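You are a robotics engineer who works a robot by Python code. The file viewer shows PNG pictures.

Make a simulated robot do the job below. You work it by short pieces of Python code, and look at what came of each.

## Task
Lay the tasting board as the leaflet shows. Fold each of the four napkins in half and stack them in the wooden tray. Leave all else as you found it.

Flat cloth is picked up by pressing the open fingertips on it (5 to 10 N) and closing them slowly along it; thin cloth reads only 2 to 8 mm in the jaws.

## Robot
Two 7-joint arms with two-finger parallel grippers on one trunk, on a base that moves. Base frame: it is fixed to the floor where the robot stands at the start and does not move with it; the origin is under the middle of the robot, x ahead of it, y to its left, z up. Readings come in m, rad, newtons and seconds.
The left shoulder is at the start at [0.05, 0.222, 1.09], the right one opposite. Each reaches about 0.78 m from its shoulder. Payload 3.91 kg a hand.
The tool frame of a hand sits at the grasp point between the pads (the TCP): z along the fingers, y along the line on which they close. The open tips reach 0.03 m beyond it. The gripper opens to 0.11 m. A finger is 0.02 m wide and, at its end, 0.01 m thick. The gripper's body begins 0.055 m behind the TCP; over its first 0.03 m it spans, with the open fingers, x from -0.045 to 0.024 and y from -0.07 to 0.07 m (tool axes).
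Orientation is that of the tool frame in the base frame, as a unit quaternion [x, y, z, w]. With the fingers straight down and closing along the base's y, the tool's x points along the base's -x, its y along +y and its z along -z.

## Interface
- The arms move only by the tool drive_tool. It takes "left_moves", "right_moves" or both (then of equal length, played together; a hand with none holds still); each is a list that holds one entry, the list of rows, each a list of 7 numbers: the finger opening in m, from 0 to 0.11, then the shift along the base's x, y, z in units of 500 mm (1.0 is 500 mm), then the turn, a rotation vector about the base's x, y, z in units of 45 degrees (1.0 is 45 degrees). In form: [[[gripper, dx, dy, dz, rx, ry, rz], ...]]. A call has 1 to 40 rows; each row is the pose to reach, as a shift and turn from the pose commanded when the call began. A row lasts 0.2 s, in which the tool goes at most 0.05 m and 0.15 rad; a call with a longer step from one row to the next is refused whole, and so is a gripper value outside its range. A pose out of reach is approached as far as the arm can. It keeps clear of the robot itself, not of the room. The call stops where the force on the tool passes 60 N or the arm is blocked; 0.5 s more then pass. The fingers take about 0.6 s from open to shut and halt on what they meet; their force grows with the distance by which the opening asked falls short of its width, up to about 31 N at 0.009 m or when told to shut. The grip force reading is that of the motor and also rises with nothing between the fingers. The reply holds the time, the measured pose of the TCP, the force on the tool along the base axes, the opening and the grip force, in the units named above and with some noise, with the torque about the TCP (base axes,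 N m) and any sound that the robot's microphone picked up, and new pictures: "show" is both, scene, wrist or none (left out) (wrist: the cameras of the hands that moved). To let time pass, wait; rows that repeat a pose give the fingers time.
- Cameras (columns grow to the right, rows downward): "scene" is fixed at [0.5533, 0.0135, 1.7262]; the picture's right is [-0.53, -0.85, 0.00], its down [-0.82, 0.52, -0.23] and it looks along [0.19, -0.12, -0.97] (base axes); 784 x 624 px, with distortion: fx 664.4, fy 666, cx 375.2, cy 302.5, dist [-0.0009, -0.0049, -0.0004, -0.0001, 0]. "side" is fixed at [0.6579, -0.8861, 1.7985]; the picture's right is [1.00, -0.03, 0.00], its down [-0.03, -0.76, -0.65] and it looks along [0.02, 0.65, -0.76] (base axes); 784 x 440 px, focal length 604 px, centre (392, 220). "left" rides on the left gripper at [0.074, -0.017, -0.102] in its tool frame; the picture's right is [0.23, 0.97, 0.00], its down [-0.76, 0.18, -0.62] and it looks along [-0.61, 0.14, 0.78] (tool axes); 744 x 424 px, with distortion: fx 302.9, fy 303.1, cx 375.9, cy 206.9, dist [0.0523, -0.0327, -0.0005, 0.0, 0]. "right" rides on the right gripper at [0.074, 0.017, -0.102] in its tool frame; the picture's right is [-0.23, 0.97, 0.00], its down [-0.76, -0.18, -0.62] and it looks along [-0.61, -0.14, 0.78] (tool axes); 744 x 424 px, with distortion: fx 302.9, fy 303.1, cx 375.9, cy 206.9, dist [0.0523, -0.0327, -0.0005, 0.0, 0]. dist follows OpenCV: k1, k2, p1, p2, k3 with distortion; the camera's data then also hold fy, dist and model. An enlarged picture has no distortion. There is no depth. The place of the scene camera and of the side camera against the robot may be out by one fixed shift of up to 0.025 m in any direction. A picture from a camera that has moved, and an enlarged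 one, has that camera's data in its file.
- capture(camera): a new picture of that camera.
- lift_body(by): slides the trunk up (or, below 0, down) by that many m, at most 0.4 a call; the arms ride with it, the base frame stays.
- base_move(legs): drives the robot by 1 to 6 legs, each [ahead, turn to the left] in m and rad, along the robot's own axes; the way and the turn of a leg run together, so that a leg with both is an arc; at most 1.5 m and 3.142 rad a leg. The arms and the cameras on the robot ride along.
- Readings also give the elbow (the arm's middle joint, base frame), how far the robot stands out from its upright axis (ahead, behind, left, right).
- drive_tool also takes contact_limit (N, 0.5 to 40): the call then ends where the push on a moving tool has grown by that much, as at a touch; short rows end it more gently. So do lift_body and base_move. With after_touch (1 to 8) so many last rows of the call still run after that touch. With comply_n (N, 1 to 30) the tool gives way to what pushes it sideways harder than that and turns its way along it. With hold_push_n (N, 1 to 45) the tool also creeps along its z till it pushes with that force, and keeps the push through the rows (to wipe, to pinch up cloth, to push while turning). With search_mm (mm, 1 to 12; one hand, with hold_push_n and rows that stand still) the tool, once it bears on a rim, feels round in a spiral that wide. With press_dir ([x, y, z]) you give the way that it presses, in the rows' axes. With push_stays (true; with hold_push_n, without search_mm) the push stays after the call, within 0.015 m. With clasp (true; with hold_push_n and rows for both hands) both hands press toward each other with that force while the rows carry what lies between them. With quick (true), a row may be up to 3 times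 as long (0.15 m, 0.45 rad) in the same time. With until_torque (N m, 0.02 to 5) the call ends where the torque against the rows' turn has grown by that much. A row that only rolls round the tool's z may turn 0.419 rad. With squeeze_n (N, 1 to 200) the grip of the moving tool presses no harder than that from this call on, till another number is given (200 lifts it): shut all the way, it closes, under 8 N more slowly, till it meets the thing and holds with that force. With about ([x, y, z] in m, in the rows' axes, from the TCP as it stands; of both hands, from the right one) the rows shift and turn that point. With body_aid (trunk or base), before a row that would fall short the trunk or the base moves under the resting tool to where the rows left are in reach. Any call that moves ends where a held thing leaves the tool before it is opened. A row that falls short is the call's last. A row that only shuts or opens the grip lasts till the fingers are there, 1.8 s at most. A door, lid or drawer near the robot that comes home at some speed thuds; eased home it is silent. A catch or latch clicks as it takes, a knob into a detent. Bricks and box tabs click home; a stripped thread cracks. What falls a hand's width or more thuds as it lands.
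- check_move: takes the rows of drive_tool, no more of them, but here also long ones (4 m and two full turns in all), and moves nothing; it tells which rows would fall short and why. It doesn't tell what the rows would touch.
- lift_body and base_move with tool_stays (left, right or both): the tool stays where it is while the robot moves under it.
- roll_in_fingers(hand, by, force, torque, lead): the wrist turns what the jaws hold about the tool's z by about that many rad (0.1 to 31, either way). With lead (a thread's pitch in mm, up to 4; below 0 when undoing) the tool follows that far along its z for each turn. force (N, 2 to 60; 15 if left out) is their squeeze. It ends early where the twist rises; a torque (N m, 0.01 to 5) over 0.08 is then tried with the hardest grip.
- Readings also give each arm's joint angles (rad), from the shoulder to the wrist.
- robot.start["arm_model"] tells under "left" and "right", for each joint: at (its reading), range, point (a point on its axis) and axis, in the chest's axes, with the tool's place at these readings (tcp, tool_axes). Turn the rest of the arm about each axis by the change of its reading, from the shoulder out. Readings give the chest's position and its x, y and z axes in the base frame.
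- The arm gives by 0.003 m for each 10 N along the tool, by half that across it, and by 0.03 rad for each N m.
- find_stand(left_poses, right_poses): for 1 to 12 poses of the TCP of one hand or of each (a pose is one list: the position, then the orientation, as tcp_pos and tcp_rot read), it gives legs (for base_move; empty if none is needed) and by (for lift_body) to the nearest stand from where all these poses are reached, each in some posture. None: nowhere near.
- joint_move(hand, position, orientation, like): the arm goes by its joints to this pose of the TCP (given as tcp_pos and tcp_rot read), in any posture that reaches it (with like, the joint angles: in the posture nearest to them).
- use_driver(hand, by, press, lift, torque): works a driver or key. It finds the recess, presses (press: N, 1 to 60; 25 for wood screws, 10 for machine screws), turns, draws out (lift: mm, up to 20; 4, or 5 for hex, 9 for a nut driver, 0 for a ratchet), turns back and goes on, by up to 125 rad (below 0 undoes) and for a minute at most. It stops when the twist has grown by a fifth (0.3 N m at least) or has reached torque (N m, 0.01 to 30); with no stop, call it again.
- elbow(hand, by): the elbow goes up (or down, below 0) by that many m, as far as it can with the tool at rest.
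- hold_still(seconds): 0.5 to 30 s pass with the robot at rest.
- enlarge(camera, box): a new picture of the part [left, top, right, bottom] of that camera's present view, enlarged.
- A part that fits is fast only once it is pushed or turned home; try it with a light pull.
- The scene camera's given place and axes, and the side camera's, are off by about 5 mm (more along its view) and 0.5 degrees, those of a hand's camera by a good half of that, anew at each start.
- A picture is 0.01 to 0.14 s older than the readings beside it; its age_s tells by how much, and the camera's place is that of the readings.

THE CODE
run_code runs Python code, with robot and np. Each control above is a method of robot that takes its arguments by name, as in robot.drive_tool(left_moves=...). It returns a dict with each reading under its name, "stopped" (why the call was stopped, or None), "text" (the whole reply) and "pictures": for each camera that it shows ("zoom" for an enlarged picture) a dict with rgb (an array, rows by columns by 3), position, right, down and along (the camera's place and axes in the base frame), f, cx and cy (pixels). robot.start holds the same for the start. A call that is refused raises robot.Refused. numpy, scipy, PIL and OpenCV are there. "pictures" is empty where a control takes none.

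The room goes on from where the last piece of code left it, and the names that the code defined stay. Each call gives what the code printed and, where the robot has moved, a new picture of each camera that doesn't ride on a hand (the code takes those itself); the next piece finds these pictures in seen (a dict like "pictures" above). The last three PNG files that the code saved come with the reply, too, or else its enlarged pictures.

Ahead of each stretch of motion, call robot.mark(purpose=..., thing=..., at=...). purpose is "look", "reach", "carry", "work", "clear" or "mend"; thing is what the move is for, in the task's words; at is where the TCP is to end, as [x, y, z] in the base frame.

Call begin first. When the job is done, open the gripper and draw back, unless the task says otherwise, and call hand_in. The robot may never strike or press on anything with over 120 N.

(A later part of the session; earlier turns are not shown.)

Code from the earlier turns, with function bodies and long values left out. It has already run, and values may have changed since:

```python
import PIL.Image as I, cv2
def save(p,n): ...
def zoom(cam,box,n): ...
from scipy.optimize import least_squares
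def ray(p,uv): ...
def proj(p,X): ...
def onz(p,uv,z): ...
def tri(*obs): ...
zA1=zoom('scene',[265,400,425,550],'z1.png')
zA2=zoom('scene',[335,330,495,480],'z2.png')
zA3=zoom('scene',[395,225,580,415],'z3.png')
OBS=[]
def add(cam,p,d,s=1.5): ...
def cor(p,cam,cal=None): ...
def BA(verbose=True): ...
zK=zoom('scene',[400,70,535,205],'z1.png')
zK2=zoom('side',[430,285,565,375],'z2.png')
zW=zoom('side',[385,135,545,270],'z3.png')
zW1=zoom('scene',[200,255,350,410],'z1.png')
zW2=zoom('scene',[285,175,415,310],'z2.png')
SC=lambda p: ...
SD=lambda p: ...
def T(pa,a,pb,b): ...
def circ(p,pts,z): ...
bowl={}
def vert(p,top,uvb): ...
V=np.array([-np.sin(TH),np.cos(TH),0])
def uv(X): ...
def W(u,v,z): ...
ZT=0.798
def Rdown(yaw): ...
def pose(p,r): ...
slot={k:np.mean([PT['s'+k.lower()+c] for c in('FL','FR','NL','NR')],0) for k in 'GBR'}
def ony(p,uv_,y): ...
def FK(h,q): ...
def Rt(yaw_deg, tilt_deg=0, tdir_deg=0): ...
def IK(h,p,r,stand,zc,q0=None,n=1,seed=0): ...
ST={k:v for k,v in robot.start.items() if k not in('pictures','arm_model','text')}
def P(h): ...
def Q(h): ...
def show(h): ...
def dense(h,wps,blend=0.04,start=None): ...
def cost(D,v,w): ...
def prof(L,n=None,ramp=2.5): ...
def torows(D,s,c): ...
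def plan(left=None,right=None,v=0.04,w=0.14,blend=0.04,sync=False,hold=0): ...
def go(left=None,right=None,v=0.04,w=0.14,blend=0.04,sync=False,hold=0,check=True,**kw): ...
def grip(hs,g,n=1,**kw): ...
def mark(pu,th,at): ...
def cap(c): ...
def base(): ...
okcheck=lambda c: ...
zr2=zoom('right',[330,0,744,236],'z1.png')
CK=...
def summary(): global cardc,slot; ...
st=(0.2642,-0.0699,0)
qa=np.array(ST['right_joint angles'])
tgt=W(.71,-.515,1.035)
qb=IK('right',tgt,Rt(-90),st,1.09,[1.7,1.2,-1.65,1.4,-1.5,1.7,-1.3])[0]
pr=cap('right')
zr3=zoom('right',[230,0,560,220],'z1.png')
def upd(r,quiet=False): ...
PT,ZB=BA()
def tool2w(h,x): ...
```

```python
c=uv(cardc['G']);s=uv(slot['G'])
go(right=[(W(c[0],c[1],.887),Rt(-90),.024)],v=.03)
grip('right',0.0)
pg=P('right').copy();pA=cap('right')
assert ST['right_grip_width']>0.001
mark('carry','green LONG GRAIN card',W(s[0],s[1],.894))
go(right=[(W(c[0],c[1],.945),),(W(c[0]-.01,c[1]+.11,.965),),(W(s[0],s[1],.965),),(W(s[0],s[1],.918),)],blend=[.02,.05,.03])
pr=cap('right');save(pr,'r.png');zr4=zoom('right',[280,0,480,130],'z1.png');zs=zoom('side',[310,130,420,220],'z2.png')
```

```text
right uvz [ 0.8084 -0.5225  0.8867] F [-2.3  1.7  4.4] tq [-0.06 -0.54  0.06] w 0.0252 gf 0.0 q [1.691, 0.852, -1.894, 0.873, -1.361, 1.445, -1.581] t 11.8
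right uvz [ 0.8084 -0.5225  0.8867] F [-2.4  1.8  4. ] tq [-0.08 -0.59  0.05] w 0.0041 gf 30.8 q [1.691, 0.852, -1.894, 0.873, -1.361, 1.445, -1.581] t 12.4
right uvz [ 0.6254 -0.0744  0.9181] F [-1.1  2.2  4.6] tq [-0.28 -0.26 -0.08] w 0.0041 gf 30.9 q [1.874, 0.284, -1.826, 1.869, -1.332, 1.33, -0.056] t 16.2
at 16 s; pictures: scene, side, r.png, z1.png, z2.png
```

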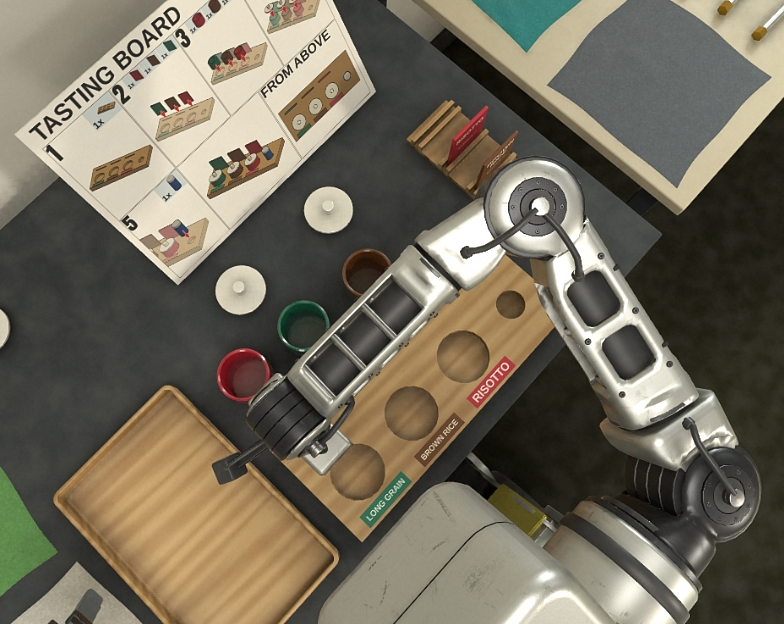

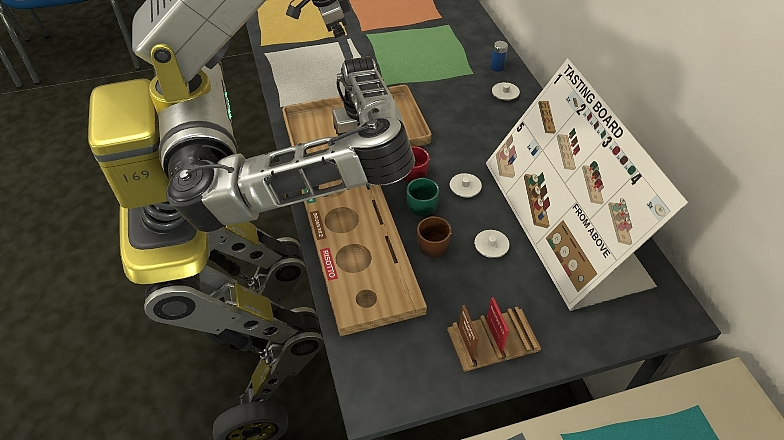

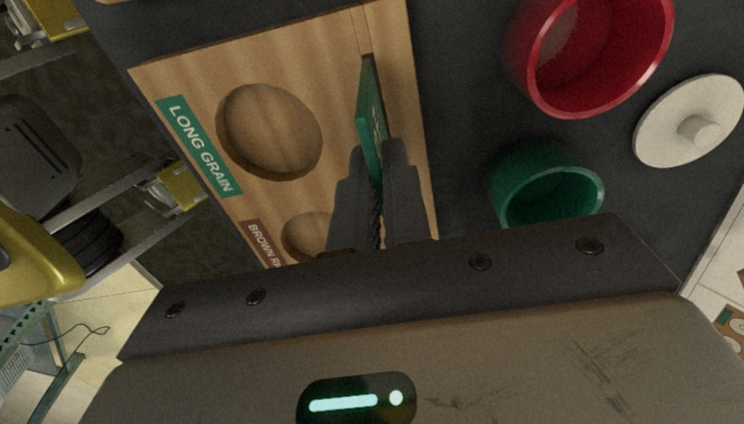

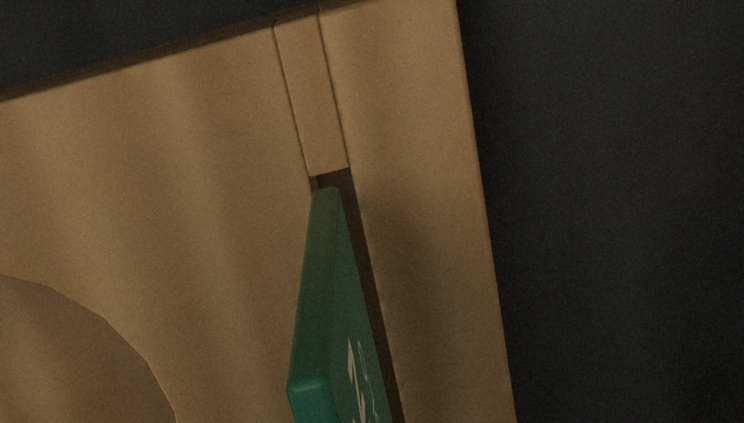

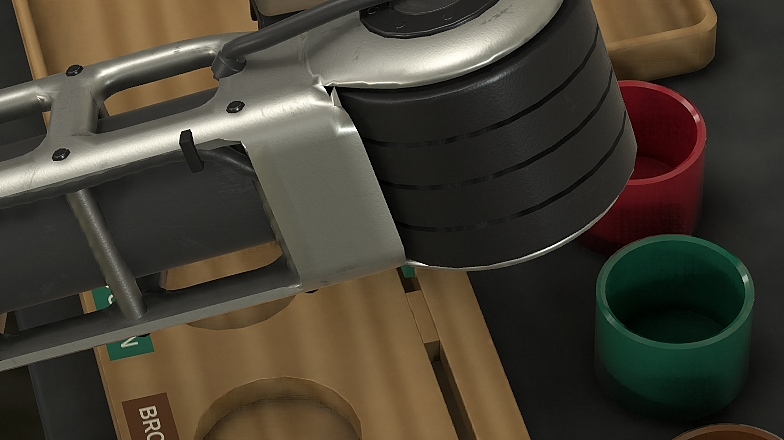

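```python
add('right',zr4,dict(sgNL=(309,177),sgFL=(349,167)),1.5)
add('right',pr,dict(NL=(128,68),gNL=(155,103),gFL=(181,95),gFR=(242,194),gNR=(214,199),k1=(707,134)),1.0)
add('scene',zW1,dict(k1=(242.5,128)));add('side',zW,dict(k1=(396,145)))
PT,ZB=BA();summary()
c4=cor(zr4,'right')
print('slot end',uv(onz(c4,(329,172),ZB)),uv(PT['sgNL']),uv(PT['sgFL']))
dz=P('right')[2]-pg[2]
for zb_ in (0.802,0.804,0.806): print('card low corner',uv(onz(c4,(325.5,188),zb_+dz+.0005)))
print('top corner',uv(onz(c4,(308,386),0.8914+dz)), 'tcp',uv(P('right')),(Q('right')*Rt(-90).inv()).as_rotvec())
print('card bottom from side cam',[uv(vert(SD(zK2),PT['c'+k+'R']-V*.001,p)) for k,p in (('B',(275,375)),('R',(415,337)),('G',(552,300)))])
```

```text
rms 0.6557645146662386 zb 0.8255501685256638 +- 0.0018438737076643921
{'scene': array([-0.0016, -0.0002, -0.0006, -0.0007, -0.0021,  0.0023]), 'side': array([-0.0012,  0.0004, -0.0005,  0.0018, -0.0004, -0.0014]), 'left': array([-0.0006, -0.0028, -0.0012,  0.0019,  0.0011, -0.0022]), 'right': array([-0.0014,  0.0004, -0.0027,  0.0027, -0.0029,  0.0021]), 's': array([-0.0044,  0.0182,  0.0024])}
pt sd [0.0006 0.0006 0.0019]
  out bNL right [ 2.0179 -0.0815]
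  out gNL right [-0.3636 -2.3996]
  out gNR right [ 6.8599 -1.1257]
G slot [ 0.6254 -0.0742  0.8255] card [ 0.8086 -0.5218  0.8911]
B slot [ 0.6253 -0.1791  0.8255] card [ 0.6989 -0.5214  0.8901]
R slot [ 0.6252 -0.2842  0.8255] card [ 0.7535 -0.5217  0.8909]
slot end [ 0.6257 -0.0377  0.8256] [ 0.622  -0.0378  0.8255] [ 0.6292 -0.0378  0.8255]
card low corner [ 0.6251 -0.0384  0.8339]
card low corner [ 0.6253 -0.038   0.8359]
card low corner [ 0.6255 -0.0376  0.8379]
top corner [ 0.626  -0.0378  0.9228] tcp [ 0.6254 -0.0744  0.9181] [0.0012 0.0016 0.0021]
card bottom from side cam [array([ 0.6996, -0.5571,  0.8085]), array([ 0.7546, -0.5578,  0.8096]), array([ 0.8098, -0.558 ,  0.8096])]
at 16 s; pictures: none, as the robot has not moved
```

```python
OBS[:]=[o for o in OBS if not(o[0]=='gNR' and o[3]==(214,199))]
PT,ZB=BA(False);summary()
r=go(right=[(W(.6255,-.0753,.911),Rt(-90)),(W(.6255,-.0753,.889),)],v=.005,blend=.003,contact_limit=7)
z=zoom('right',[280,0,480,130],'z1.png')
```

```text
G slot [ 0.6256 -0.0743  0.8255] card [ 0.8087 -0.5218  0.8912]
B slot [ 0.6255 -0.1792  0.8255] card [ 0.6989 -0.5214  0.8903]
R slot [ 0.6253 -0.2842  0.8255] card [ 0.7536 -0.5217  0.891 ]
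NOTE: stopped in row 8 (right hand): the force on the tool changed by as much as was asked; the commanded pose now lies on the row's line, as far along as the tool got ["stopped in row 8 (right hand): the force on the tool changed by as much as was asked; the commanded pose now lies on the row's line, as far along as the tool got"]
right uvz [ 0.6256 -0.0753  0.8978] F [-1.2 -1.2 -0.5] tq [ 0.4  -0.22  0.03] w 0.0041 gf 30.8 q [1.84, 0.276, -1.855, 1.873, -1.381, 1.302, -0.042] t 18.4
at 18 s; pictures: scene, side, z1.png
```

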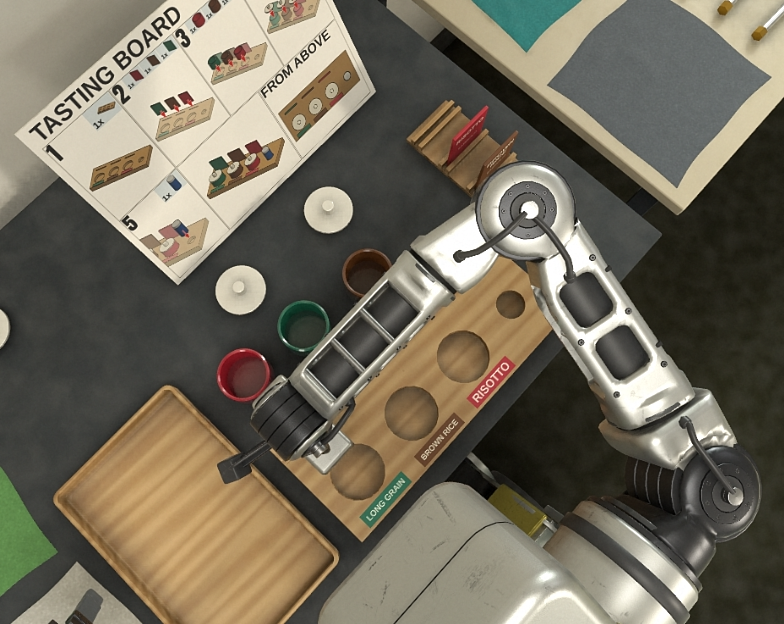

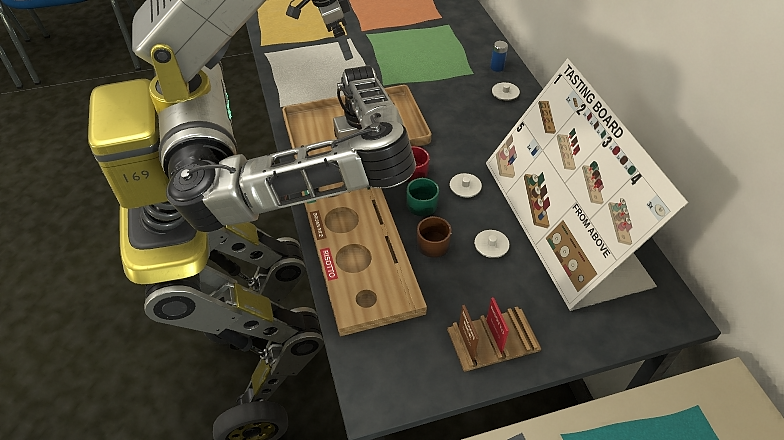

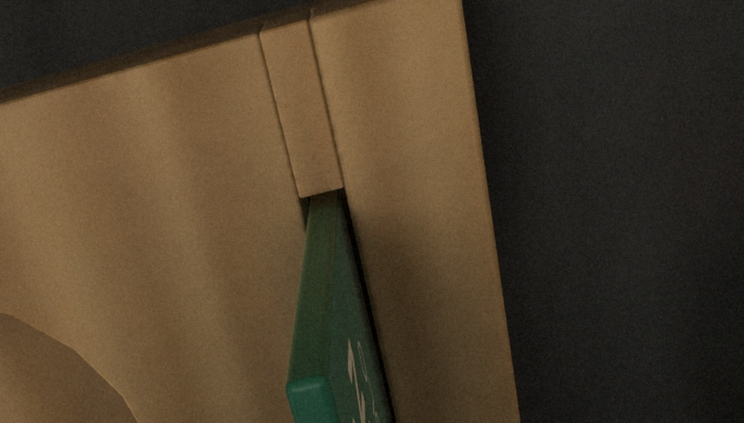

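```python
r=go(right=[(W(.6256,-.0753,.8915),)],v=.003,contact_limit=10)
```

```text
NOTE: stopped in row 5 (right hand): the force on the tool changed by as much as was asked; the commanded pose now lies on the row's line, as far along as the tool got ["stopped in row 5 (right hand): the force on the tool changed by as much as was asked; the commanded pose now lies on the row's line, as far along as the tool got"]
right uvz [ 0.6261 -0.0759  0.8977] F [ 0.2  1.8 -0.2] tq [-0.32  0.02 -0.04] w 0.0041 gf 30.7 q [1.84, 0.278, -1.857, 1.873, -1.381, 1.304, -0.035] t 19.9
at 20 s; pictures: scene, side
```

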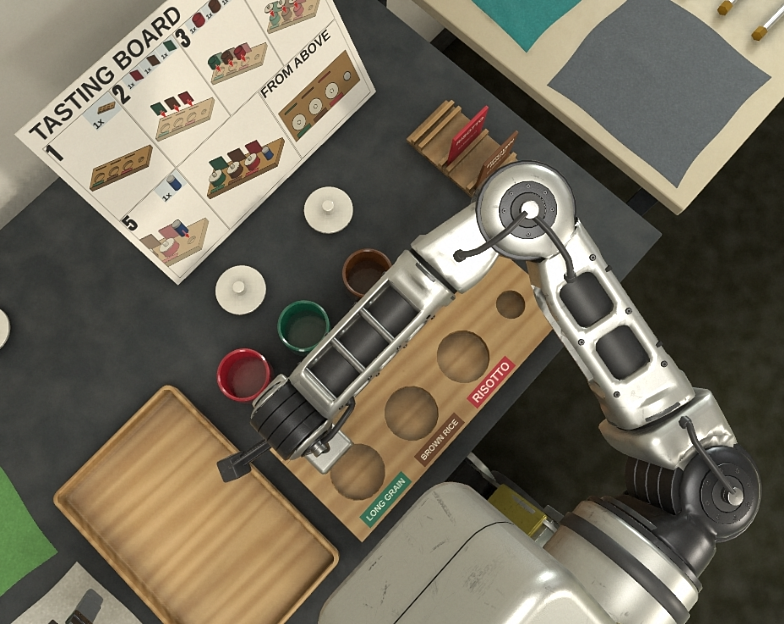

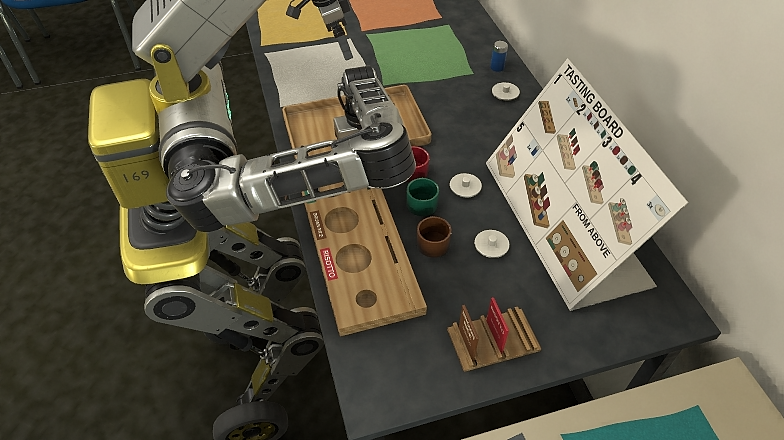

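```python
def card_job(k,name,prev):
    c=uv(cardc[k]);s=uv(slot[k]);p=uv(P('right'))
    mark('clear',prev,W(p[0],p[1]-.02,.95))
    grip('right',.03)
    mark('reach',name,W(c[0],c[1],.887))
    go(right=[(W(p[0],p[1]-.01,.955),Rt(-90)),(W(c[0],c[1]+.01,.955),),(W(c[0],c[1],.887),Rt(-90),.024)],blend=.035)
    grip('right',0.0)
    global pg
    pg=P('right').copy()
    assert ST['right_grip_width']>0.001
    off=uv(pg)[1]-c[1]
    mark('carry',name,W(s[0],s[1],.898))
    go(right=[(W(c[0],c[1],.945),),(W(c[0]-.005,c[1]+.10,.955),),(W(s[0],s[1]-.02,.955),),(W(s[0],s[1]+off-.0003,.918),)],blend=[.02,.04,.02])
    return zoom('right',[280,0,480,130],'z1.png')
zr5=card_job('B','brown BROWN RICE card','green LONG GRAIN card')
```

```text
right uvz [ 0.6261 -0.0759  0.8977] F [ 0.1  1.  -0.1] tq [-0.19  0.05 -0.03] w 0.0303 gf 0.0 q [1.84, 0.278, -1.857, 1.871, -1.381, 1.304, -0.035] t 20.4
right uvz [ 0.6989 -0.5217  0.8868] F [0.  0.  0.2] tq [-0.08 -0.01 -0.11] w 0.0252 gf 0.0 q [1.831, 1.274, -1.948, 1.522, -1.48, 1.447, -1.349] t 24.1
right uvz [ 0.6988 -0.5218  0.8867] F [ 0.5  0.6 -1.5] tq [-0.14  0.08 -0.09] w 0.0041 gf 31.4 q [1.831, 1.274, -1.946, 1.522, -1.48, 1.447, -1.342] t 24.6
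right uvz [ 0.6252 -0.1799  0.9179] F [-0.  -1.2 -0.6] tq [ 0.03 -0.01 -0.02] w 0.0041 gf 30.9 q [1.887, 0.653, -1.859, 2.079, -1.391, 1.363, -0.199] t 27.9
at 28 s; pictures: scene, side, z1.png
```

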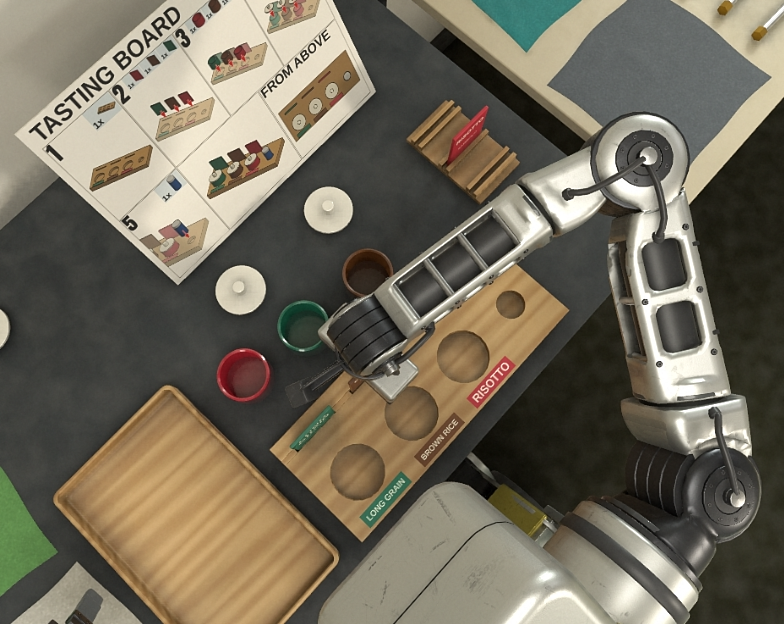

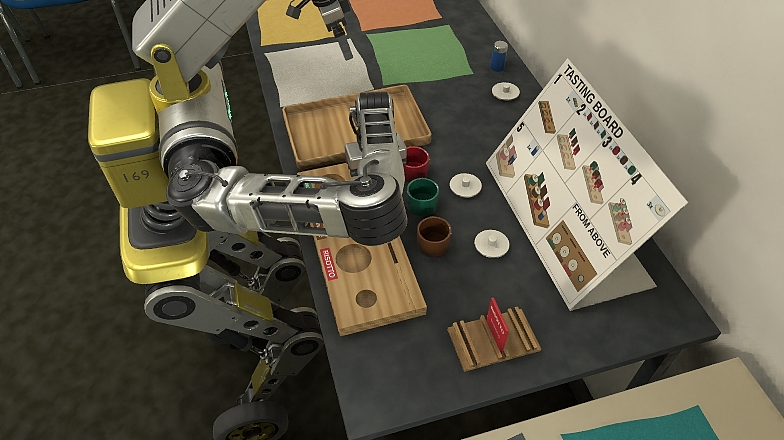

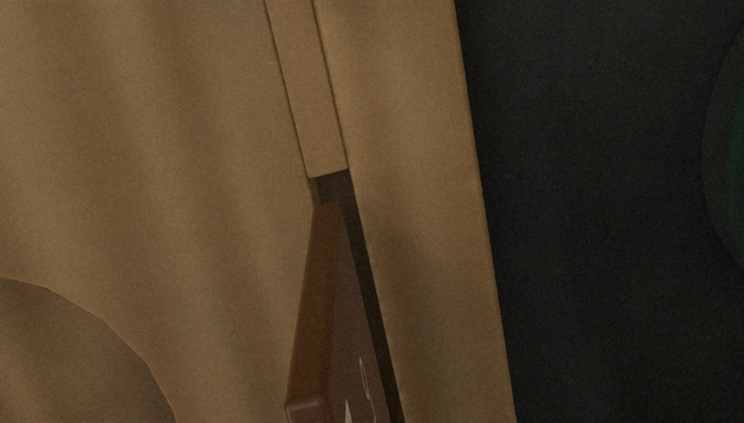

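```python
def card_meas(z,slotpx,lowpx,toppx):
    c=cor(z,'right');dz=P('right')[2]-pg[2]
    s=uv(onz(c,slotpx,ZB));l=uv(onz(c,lowpx,0.8025+dz));t=uv(onz(c,toppx,0.891+dz))
    print('slot end',s,'low',l,'top',t,'gap',s[1]-l[1],s[1]-t[1]);return s,l,t
s_,l_,t_=card_meas(zr5,(329.5,173.5),(327.5,204),(307,405))
c=cor(zr4,'right');print('green',uv(onz(c,(329,172),ZB)),uv(onz(c,(325.5,188),.8025+.0314)),uv(onz(c,(308,386),.891+.0314)))
```

```text
slot end [ 0.6259 -0.1428  0.8255] low [ 0.625  -0.1459  0.8337] top [ 0.6254 -0.1455  0.9222] gap 0.0030710879697838644 0.002669828507911559
green [ 0.6258 -0.0378  0.8255] [ 0.6252 -0.0384  0.8339] [ 0.6261 -0.038   0.9224]
at 28 s; pictures: none, as the robot has not moved
```

```python
def card_in(du,dv):
    p=uv(P('right'));r=go(right=[(W(p[0]+du,p[1]+dv,.9135),Rt(-90)),(W(p[0]+du,p[1]+dv,.8965),)],v=.005,blend=.002,contact_limit=8)
    return P('right')[2]
z_=card_in(.0006,.0015)
assert z_<.8995
zr6=card_job('R','red RISOTTO card','brown BROWN RICE card')
```

```text
right uvz [ 0.6259 -0.1781  0.897 ] F [-0.4  2.6 -0.9] tq [-0.38  0.11  0.03] w 0.0041 gf 31.7 q [1.847, 0.632, -1.887, 2.072, -1.445, 1.337, -0.18] t 29.5
right uvz [ 0.626  -0.1781  0.8968] F [0.2 2.1 0.8] tq [-0.32  0.2   0.03] w 0.0303 gf 0.1 q [1.847, 0.632, -1.888, 2.072, -1.445, 1.337, -0.18] t 30.1
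right uvz [ 0.754  -0.522   0.8861] F [1.1 1.8 0.2] tq [-0.21  0.08  0.09] w 0.0241 gf 0.0 q [1.754, 1.077, -1.908, 1.239, -1.426, 1.438, -1.433] t 33.4
right uvz [ 0.7539 -0.522   0.887 ] F [-0.1  1.5  0. ] tq [-0.18 -0.06  0.08] w 0.0041 gf 31.1 q [1.756, 1.077, -1.906, 1.241, -1.428, 1.442, -1.433] t 34.0
right uvz [ 0.6253 -0.2844  0.918 ] F [ 0.6  2.  -0.8] tq [-0.29  0.11  0.04] w 0.0041 gf 31.6 q [1.927, 1.007, -1.915, 2.15, -1.429, 1.435, -0.469] t 36.9
at 37 s; pictures: scene, side, z1.png
```

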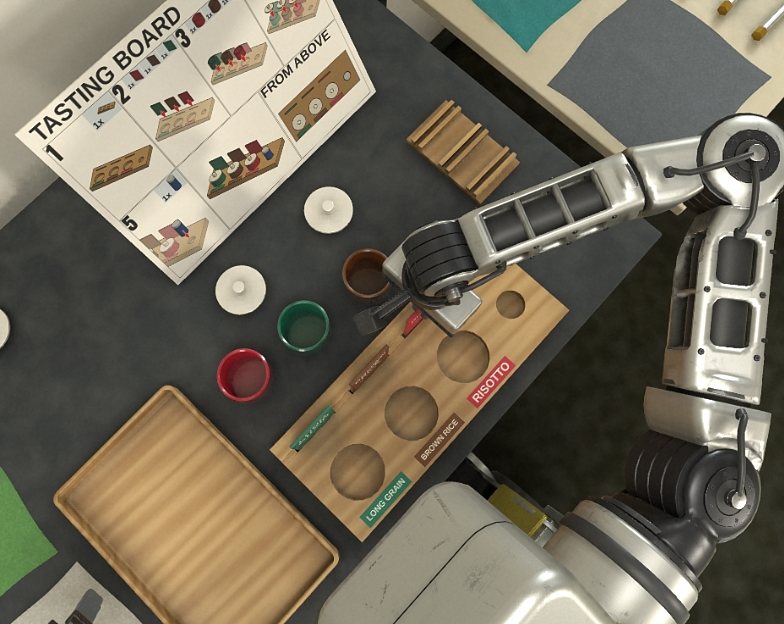

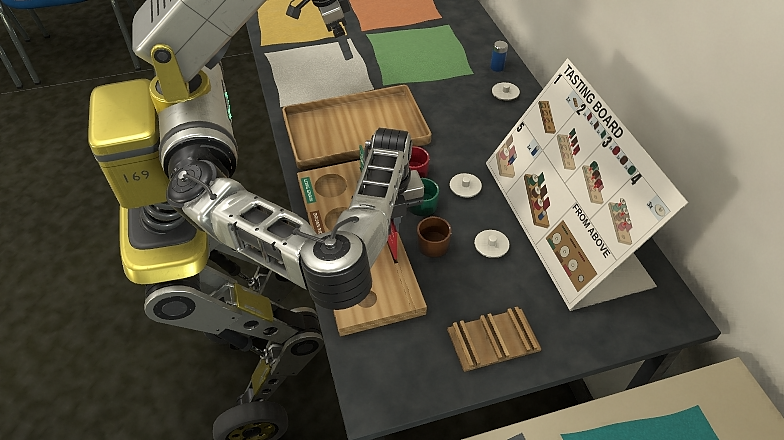

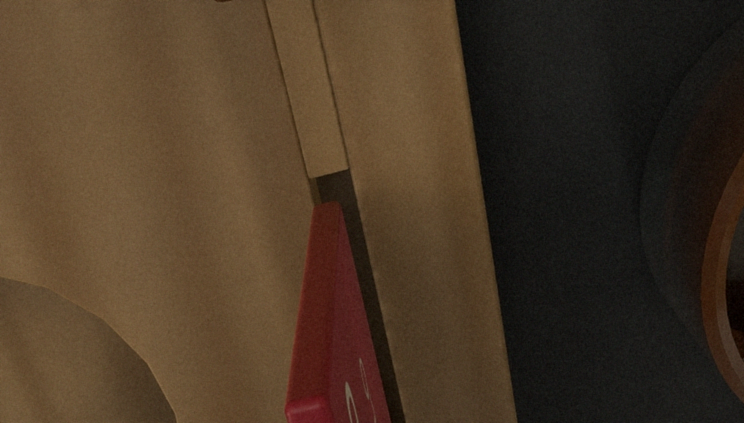

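```python
add('right',zr5,dict(sbNL=(310,178),sbFL=(349,169)),1.5);add('right',zr6,dict(srNL=(310,178),srFL=(349,169)),1.5)
z_=card_in(.0006,.0015)
assert z_<.8995
PT,ZB=BA(False);summary()
HP=dict(G=(zA1,[(330,303),(561,303),(446,183),(446,422)]),B=(zA2,[(263,350),(490,350),(377,234),(377,464)]),R=(zA3,[(223,436),(399,436),(311,349),(311,523)]),S=(zA3,[(420,263),(517,263),(469,215),(469,311)]))
hole={k:np.r_[circ(SC(p),pts,ZB)[0],ZB] for k,(p,pts) in HP.items()}
for k,(pa,a,b) in dict(R=(zW1,(262.5,486.5),(225.5,72)),G=(zW1,(507.5,287.5),(254.5,178.5)),B=(zW2,(475,457.5),(292,309))).items():
    bowl[k],e=T(pa,a,zW,b);print(k,'bowl',uv(bowl[k]),e,'hole',uv(hole[k]))
print(uv(hole['S']),uv(PT['k1']),uv(PT['k2']))
```

```text
right uvz [ 0.625  -0.2831  0.8957] F [ 0.9 -0.2 -0.3] tq [0.21 0.05 0.05] w 0.0041 gf 30.9 q [1.878, 0.997, -1.939, 2.157, -1.496, 1.393, -0.449] t 38.6
G slot [ 0.6256 -0.0744  0.8255] card [ 0.8087 -0.5218  0.8913]
B slot [ 0.6257 -0.1793  0.8255] card [ 0.699  -0.5214  0.8904]
R slot [ 0.6254 -0.2843  0.8255] card [ 0.7536 -0.5217  0.8911]
R bowl [ 0.7439 -0.0612  0.8469] [0.0003, 0.0003] hole [ 0.5467 -0.284   0.8255]
G bowl [ 0.7319 -0.1632  0.8466] [0.0001, 0.0001] hole [ 0.5467 -0.0741  0.8255]
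B bowl [ 0.7191 -0.2764  0.8469] [0.0003, 0.0003] hole [ 0.5469 -0.1791  0.8255]
[ 0.5468 -0.3839  0.8255] [ 0.8427 -0.1418  0.824 ] [ 0.8348 -0.3149  0.8257]
at 39 s; pictures: scene, side
```

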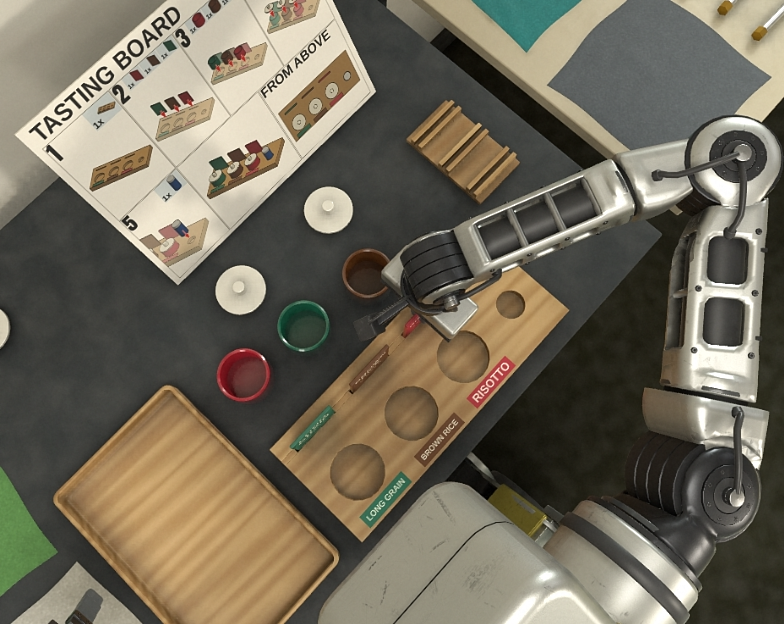

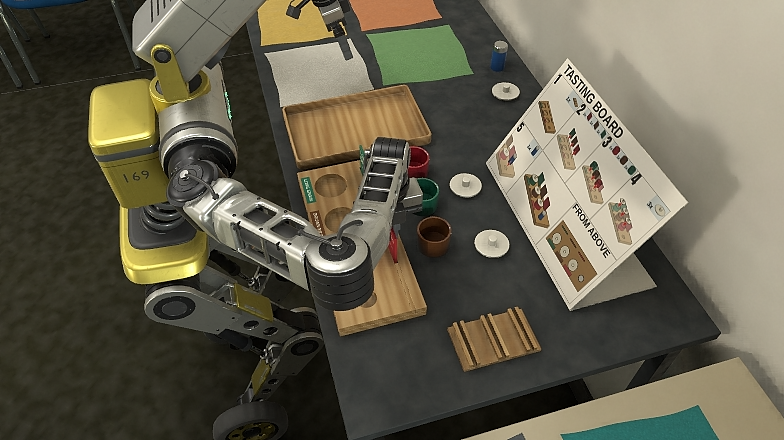

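```python
def bowl_job(k,name,prev,g0,up):
    global pg,zg
    c=uv(bowl[k]);s=uv(hole[k]);p=uv(P('right'))
    mark('clear',prev,W(p[0],p[1],up))
    grip('right',g0)
    mark('reach',name,W(c[0],c[1],.85))
    go(right=[(W(p[0],p[1],up),Rt(-90)),(W(c[0],c[1],up-.005),None,.088),(W(c[0],c[1],.850),Rt(-90),.086)],blend=.03)
    grip('right',0.0,squeeze_n=18)
    pg=P('right').copy();zg=cap('right')
    assert ST['right_grip_width']>0.06
    off=uv(pg)[1]-c[1]
    mark('carry',name,W(s[0],s[1],.863))
    go(right=[(W(c[0],c[1],.98),),(W(s[0],s[1],.98),),(W(s[0],s[1]+off,.885),)],blend=.03)
    save(cap('right'),'r.png')
    return zoom('right',[250,0,490,160],'z1.png')
zr7=bowl_job('B','brown bowl','red RISOTTO card',.03,.96)
```

```text
right uvz [ 0.6249 -0.2829  0.8967] F [0.  0.2 1.3] tq [ 0.17 -0.04  0.03] w 0.0303 gf 0.1 q [1.88, 0.997, -1.937, 2.157, -1.492, 1.395, -0.449] t 39.2
right uvz [ 0.7202 -0.2763  0.8495] F [-0.4 -1.5 -0.7] tq [ 0.16 -0.01  0.04] w 0.0869 gf 0.0 q [1.731, 0.775, -1.955, 1.728, -1.497, 1.285, -0.656] t 42.0
right uvz [ 0.7195 -0.277   0.8497] F [-1.4 -0.6  1.5] tq [ 0.1  -0.18  0.  ] w 0.0681 gf 16.1 q [1.731, 0.78, -1.955, 1.733, -1.497, 1.285, -0.656] t 43.1
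right uvz [ 0.5465 -0.1787  0.8842] F [-0.   0.3 -1.4] tq [-0.01  0.   -0.04] w 0.0681 gf 16.3 q [1.874, 0.653, -1.941, 2.365, -1.529, 1.272, 0.086] t 46.2
at 46 s; pictures: scene, side, r.png, z1.png
```

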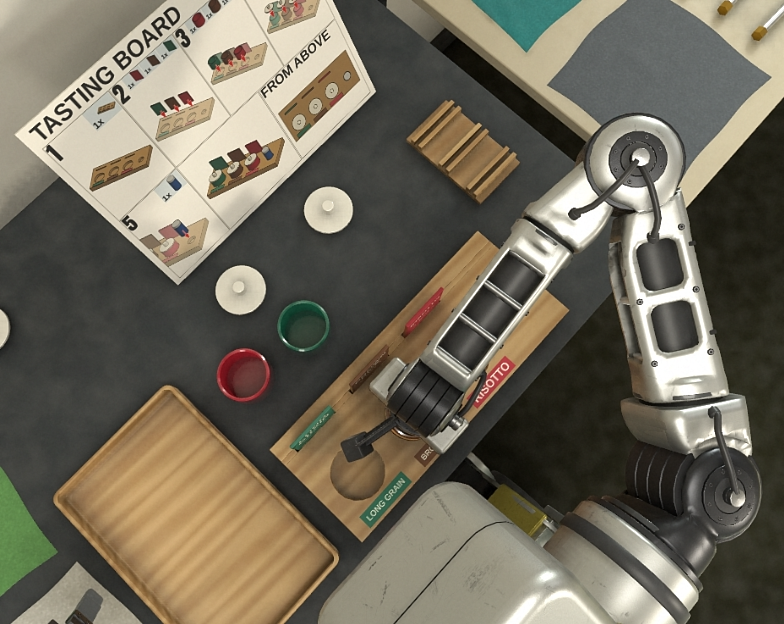

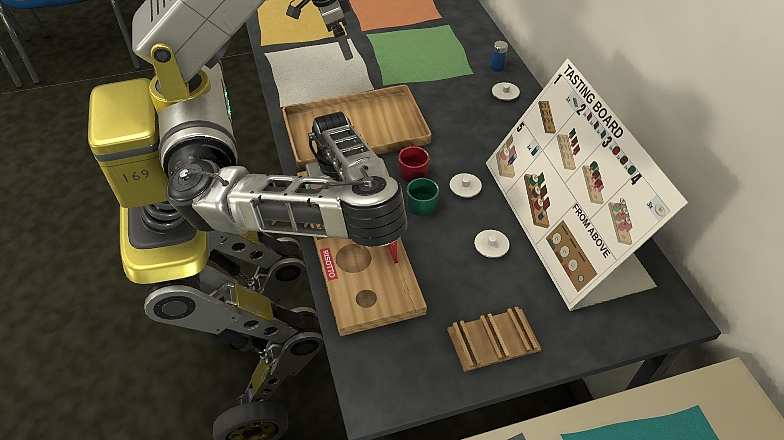

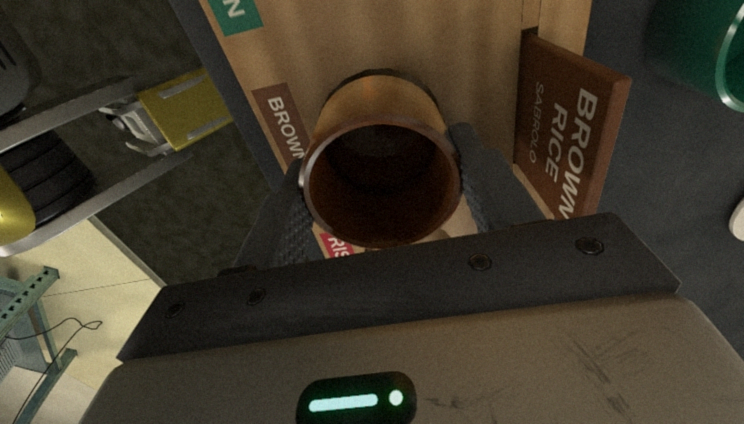

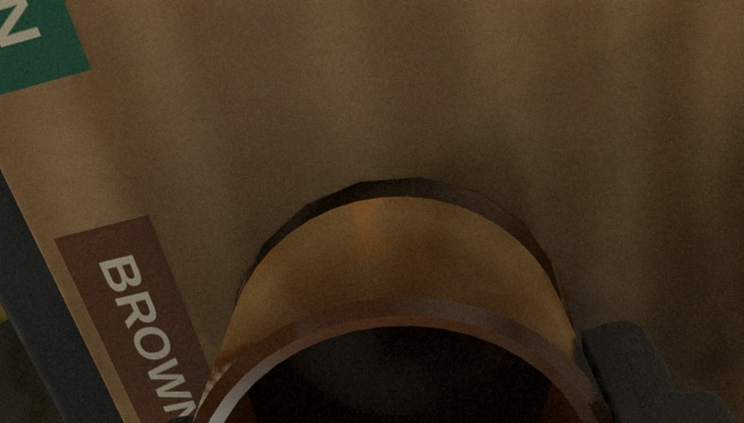

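```python
def circr(p,pts,z,r,c0):
    X=np.array([onz(p,u,z) for u in pts])[:,:2]
    s=least_squares(lambda c:np.linalg.norm(X-c,axis=1)-r,c0[:2]);return uv(s.x)[:2],s.fun.round(4)
def overlay(p,cam,curves,n):
    im=p['rgb'].copy();c=cor(p,cam)
    for X,col in curves:
        for q in np.atleast_2d(proj(c,X)):
            if np.all(np.abs(q)<3000): cv2.circle(im,(int(round(q[0]*16)),int(round(q[1]*16))),14,col,-1,cv2.LINE_AA,4)
    save(im,n)
def ring(c,r,z=None,n=72):
    a=np.linspace(0,2*np.pi,n,endpoint=False);return np.c_[c[0]+r*np.cos(a),c[1]+r*np.sin(a),np.full(n,c[2] if z is None else z)]
c7=cor(zr7,'right');dz=P('right')[2]-pg[2]
print('hole',circr(c7,[(262,247),(303,207),(358,182),(420,178),(478,191),(523,222),(553,265)],ZB,.0365,hole['B']))
print('bowl bottom',circr(c7,[(245,282),(300,222),(360,200),(410,196),(470,208),(520,243),(555,290)],ZT+dz+.001,.035,hole['B']))
z8=zoom('right',[270,90,490,260],'z2.png')
bc=bowl['B']+P('right')-pg;bc=W(uv(P('right'))[0],uv(bc)[1],bc[2]);print(uv(bc))
overlay(z8,'right',[(ring(bc,.035),(0,255,0)),(ring(bc,.031),(0,255,0)),(ring(hole['B'],.0365),(0,255,255))],'z2.png')
```

```text
hole (array([ 0.547 , -0.1791]), array([-0.0002, -0.    ,  0.0001, -0.0001,  0.0003,  0.0001, -0.0004]))
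bowl bottom (array([ 0.5462, -0.1785]), array([ 0.    ,  0.0002, -0.0002, -0.0002,  0.0002, -0.0001,  0.0001]))
[ 0.5465 -0.1781  0.8814]
at 46 s; pictures: z2.png
```

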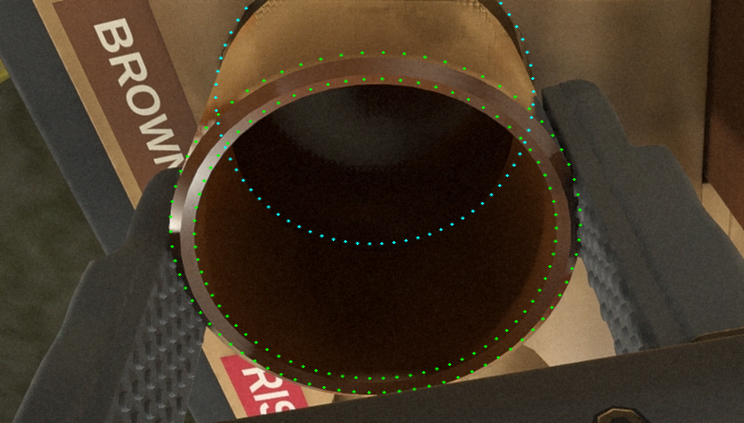

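```python
def put(h,du,dv,z1,z2,r=None,lim=8,v=.005):
    p=uv(P(h));go(**{h:[(W(p[0]+du,p[1]+dv,z1),r),(W(p[0]+du,p[1]+dv,z2),)]},v=v,blend=.002,contact_limit=lim)
    return P(h)[2]
z_=put('right',.0006,-.0006,.880,.8615,Rt(-90))
assert z_<.868
zr8=bowl_job('G','green bowl','brown bowl',.086,.965)
def bowl_over(z,k):
    bc=bowl[k]+P('right')-pg;bc=W(uv(P('right'))[0],uv(bc)[1],bc[2]);print('pred bowl',uv(bc),'hole',uv(hole[k]))
    overlay(z,'right',[(ring(bc,.035),(0,255,0)),(ring(bc,.035,bc[2]-.048),(255,255,0)),(ring(hole[k],.0365),(0,255,255))],'z1.png')
bowl_over(zoom('right',[250,50,510,260],'z1.png'),'G')
```

```text
right uvz [ 0.5473 -0.1793  0.8637] F [-1.8 -1.4  4. ] tq [ 0.04 -0.24  0.09] w 0.0681 gf 15.6 q [1.826, 0.641, -1.979, 2.353, -1.604, 1.248, 0.105] t 48.0
right uvz [ 0.5473 -0.1792  0.8638] F [-0.8 -0.1  0.6] tq [-0.02 -0.18  0.07] w 0.0862 gf 0.0 q [1.826, 0.641, -1.979, 2.353, -1.602, 1.25, 0.105] t 49.0
right uvz [ 0.7316 -0.1635  0.848 ] F [-0.4  0.3 -0.1] tq [-0.08 -0.05  0.08] w 0.0862 gf 0.0 q [1.691, 0.445, -1.909, 1.578, -1.459, 1.286, -0.471] t 51.9
right uvz [ 0.7321 -0.1636  0.8479] F [ 0.2 -0.6  0.1] tq [ 0.07 -0.02  0.06] w 0.0681 gf 18.3 q [1.691, 0.445, -1.909, 1.576, -1.459, 1.286, -0.473] t 52.8
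right uvz [ 0.5461 -0.0744  0.8854] F [ 0.5 -0.3 -0.8] tq [0.02 0.26 0.03] w 0.0681 gf 19.0 q [1.878, 0.239, -1.887, 2.133, -1.435, 1.215, 0.251] t 55.8
pred bowl [ 0.5461 -0.074   0.8841] hole [ 0.5467 -0.0741  0.8255]
at 56 s; pictures: scene, side, r.png, z1.png
```

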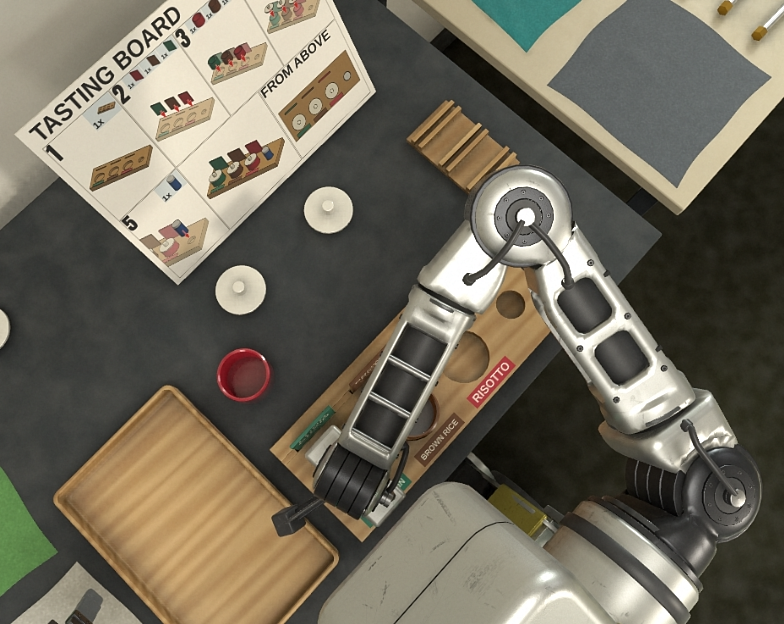

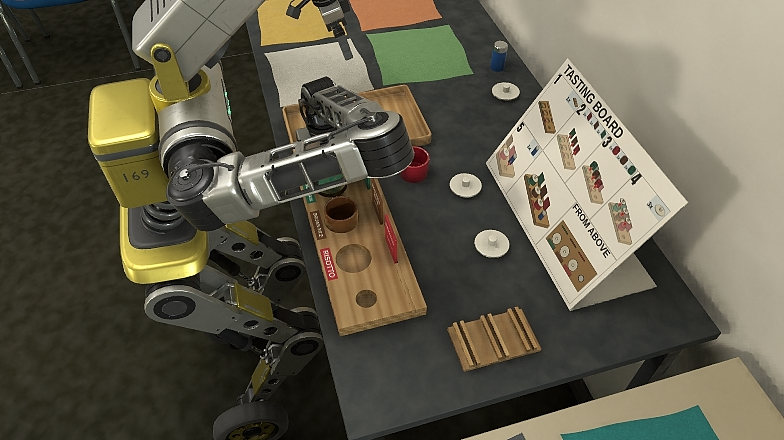

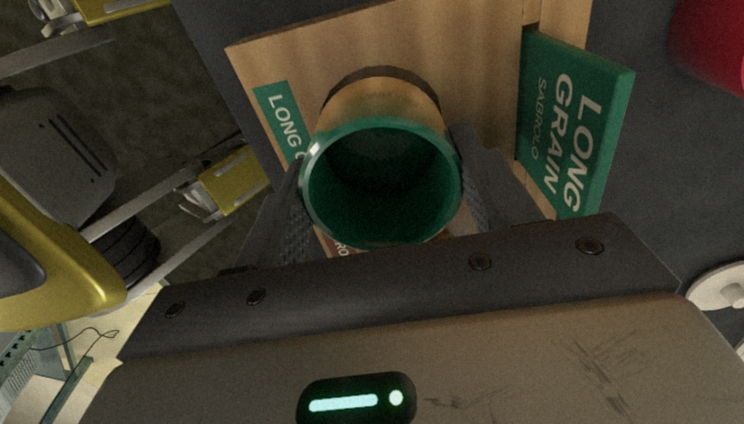

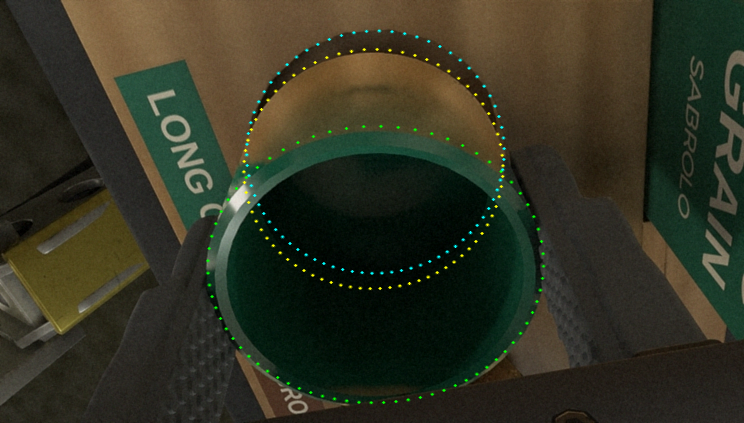

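```python
z_=put('right',.0007,.0003,.881,pg[2]+.0125,Rt(-90))
assert z_<pg[2]+.018
zr9=bowl_job('R','red bowl','green bowl',.086,.965)
bowl_over(zoom('right',[250,50,510,260],'z1.png'),'R')
```

```text
right uvz [ 0.5478 -0.0747  0.8619] F [-1.5 -1.   2.8] tq [-0.01 -0.21 -0.03] w 0.0681 gf 18.9 q [1.831, 0.223, -1.934, 2.121, -1.503, 1.183, 0.265] t 57.5
right uvz [ 0.5478 -0.0747  0.8619] F [-2.3  0.1  1. ] tq [-0.   -0.38 -0.05] w 0.0862 gf 0.1 q [1.831, 0.223, -1.934, 2.121, -1.503, 1.183, 0.267] t 58.5
right uvz [ 0.7438 -0.0608  0.8486] F [-0.8  0.9 -1.4] tq [-0.15 -0.18 -0.03] w 0.0862 gf 0.1 q [1.669, 0.113, -1.904, 1.295, -1.382, 1.292, -0.431] t 61.5
right uvz [ 0.7439 -0.061   0.8485] F [-1.4  0.8 -0.2] tq [-0.07 -0.27  0.02] w 0.0681 gf 19.1 q [1.669, 0.115, -1.904, 1.295, -1.384, 1.292, -0.431] t 62.8
right uvz [ 0.5464 -0.2837  0.8854] F [-0.6  0.1 -0.8] tq [-0.08 -0.19  0.06] w 0.0681 gf 18.2 q [1.89, 1.129, -1.983, 2.457, -1.58, 1.391, -0.271] t 66.5
pred bowl [ 0.5464 -0.2839  0.8838] hole [ 0.5467 -0.284   0.8255]
at 66 s; pictures: scene, side, r.png, z1.png
```

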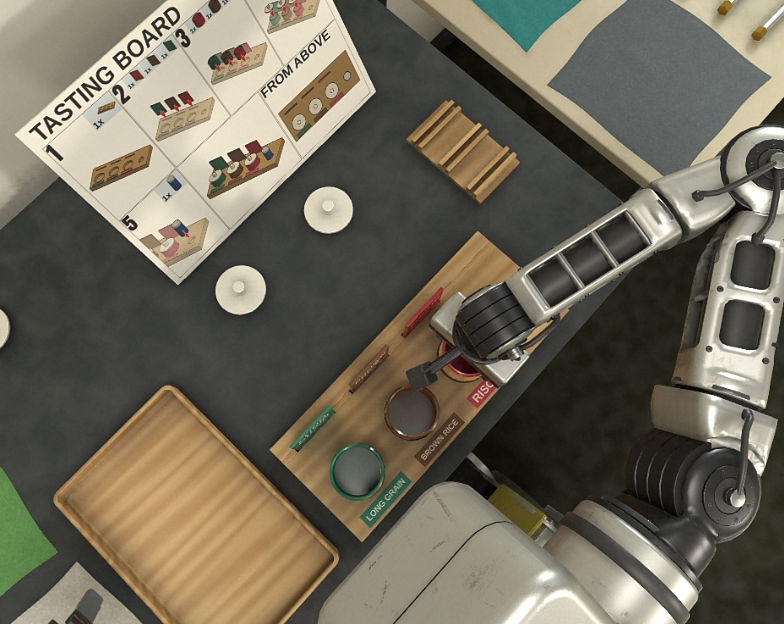

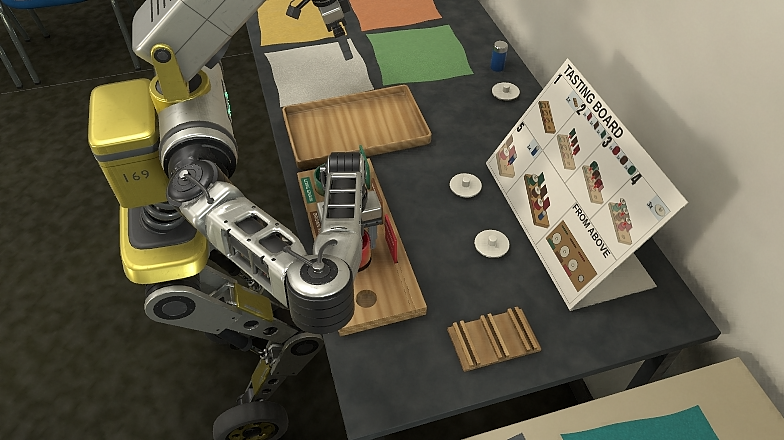

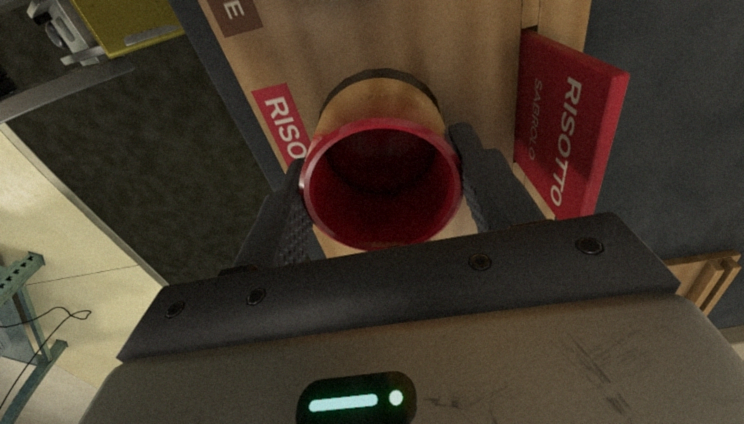

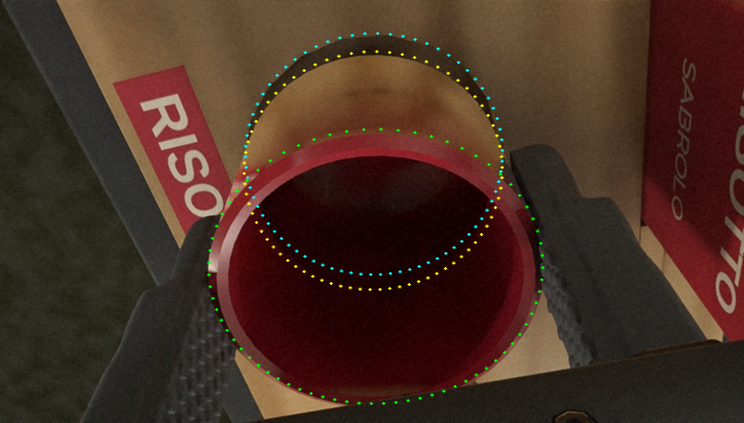

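```python
z_=put('right',.0003,.0002,.881,pg[2]+.0125,Rt(-90))
assert z_<pg[2]+.018
def lid_job(kn,k,name,prev,g0,up):
    global pg,zg
    c=uv(PT[kn]);s=uv(hole[k]);p=uv(P('right'))
    mark('clear',prev,W(p[0],p[1],up))
    grip('right',g0)
    mark('reach',name,W(c[0],c[1],.8425))
    go(right=[(W(p[0],p[1],up),Rt(-90)),(W(.70,p[1]+(c[1]-p[1])*.5,up),None,.05),(W(c[0],c[1],.90),None,.04),(W(c[0],c[1],.8425),Rt(-90),.036)],blend=.03)
    grip('right',0.0,squeeze_n=18)
    pg=P('right').copy();zg=zoom('right',[290,60,470,180],'z2.png')
    assert ST['right_grip_width']>0.012
    off=uv(pg)[1]-c[1]
    mark('carry',name,W(s[0],s[1],.898))
    go(right=[(W(c[0],c[1],.89),),(W(.72,c[1]+(s[1]-c[1])*.4,.97),),(W(s[0],s[1],.97),),(W(s[0],s[1]+off,.916),)],blend=.03)
    z=zoom('right',[250,30,510,240],'z1.png')
    kc=PT[kn]+P('right')-pg;kc=W(uv(P('right'))[0],uv(kc)[1],0);dz=P('right')[2]-pg[2];print('pred lid',uv(kc),'hole',uv(hole[k]))
    overlay(z,'right',[(ring(kc,.036,.8085+dz),(0,255,0)),(ring(kc,.0085,.8257+dz,24),(0,255,0)),(ring(hole[k],.035,.861),(0,255,255)),(ring(hole[k],.0365),(255,255,0))],'z1.png')
    return z
zr10=lid_job('k2','B','lid for the brown bowl','red bowl',.086,.96)
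```

```text
right uvz [ 0.5467 -0.2832  0.8624] F [-0.8 -0.4  3. ] tq [-0.12  0.02  0.09] w 0.0681 gf 18.6 q [1.822, 1.117, -2.016, 2.445, -1.669, 1.347, -0.255] t 68.3
right uvz [ 0.5467 -0.2831  0.8624] F [-0.9  0.   0.4] tq [-0.04 -0.13  0.07] w 0.0862 gf 0.1 q [1.822, 1.117, -2.016, 2.447, -1.669, 1.347, -0.255] t 69.3
right uvz [ 0.835  -0.3148  0.8411] F [ 1.6 -0.8  0.6] tq [ 0.15  0.26 -0.01] w 0.0366 gf 0.1 q [1.604, 0.546, -1.869, 1.054, -1.405, 1.342, -1.091] t 72.5
right uvz [ 0.8344 -0.3149  0.8412] F [ 1.7 -1.   0. ] tq [ 0.37  0.24 -0.05] w 0.017 gf 13.6 q [1.606, 0.55, -1.869, 1.061, -1.407, 1.34, -1.089] t 73.4
NOTE: stopped in row 5 (right hand): the held thing left the tool; the commanded pose is now the measured one ['stopped in row 5 (right hand): the held thing left the tool; the commanded pose is now the measured one']
right uvz [ 0.7809 -0.2891  0.9276] F [ 0.5 -0.5 -1.2] tq [ 0.2   0.04 -0.12] w 0.0 gf 7.1 q [1.824, 0.675, -1.871, 1.431, -1.361, 1.463, -0.864] t 74.8
pred lid [ 0.7809 -0.2891  0.    ] hole [ 0.5469 -0.1791  0.8255]
at 75 s; pictures: scene, side, z2.png, z1.png
```

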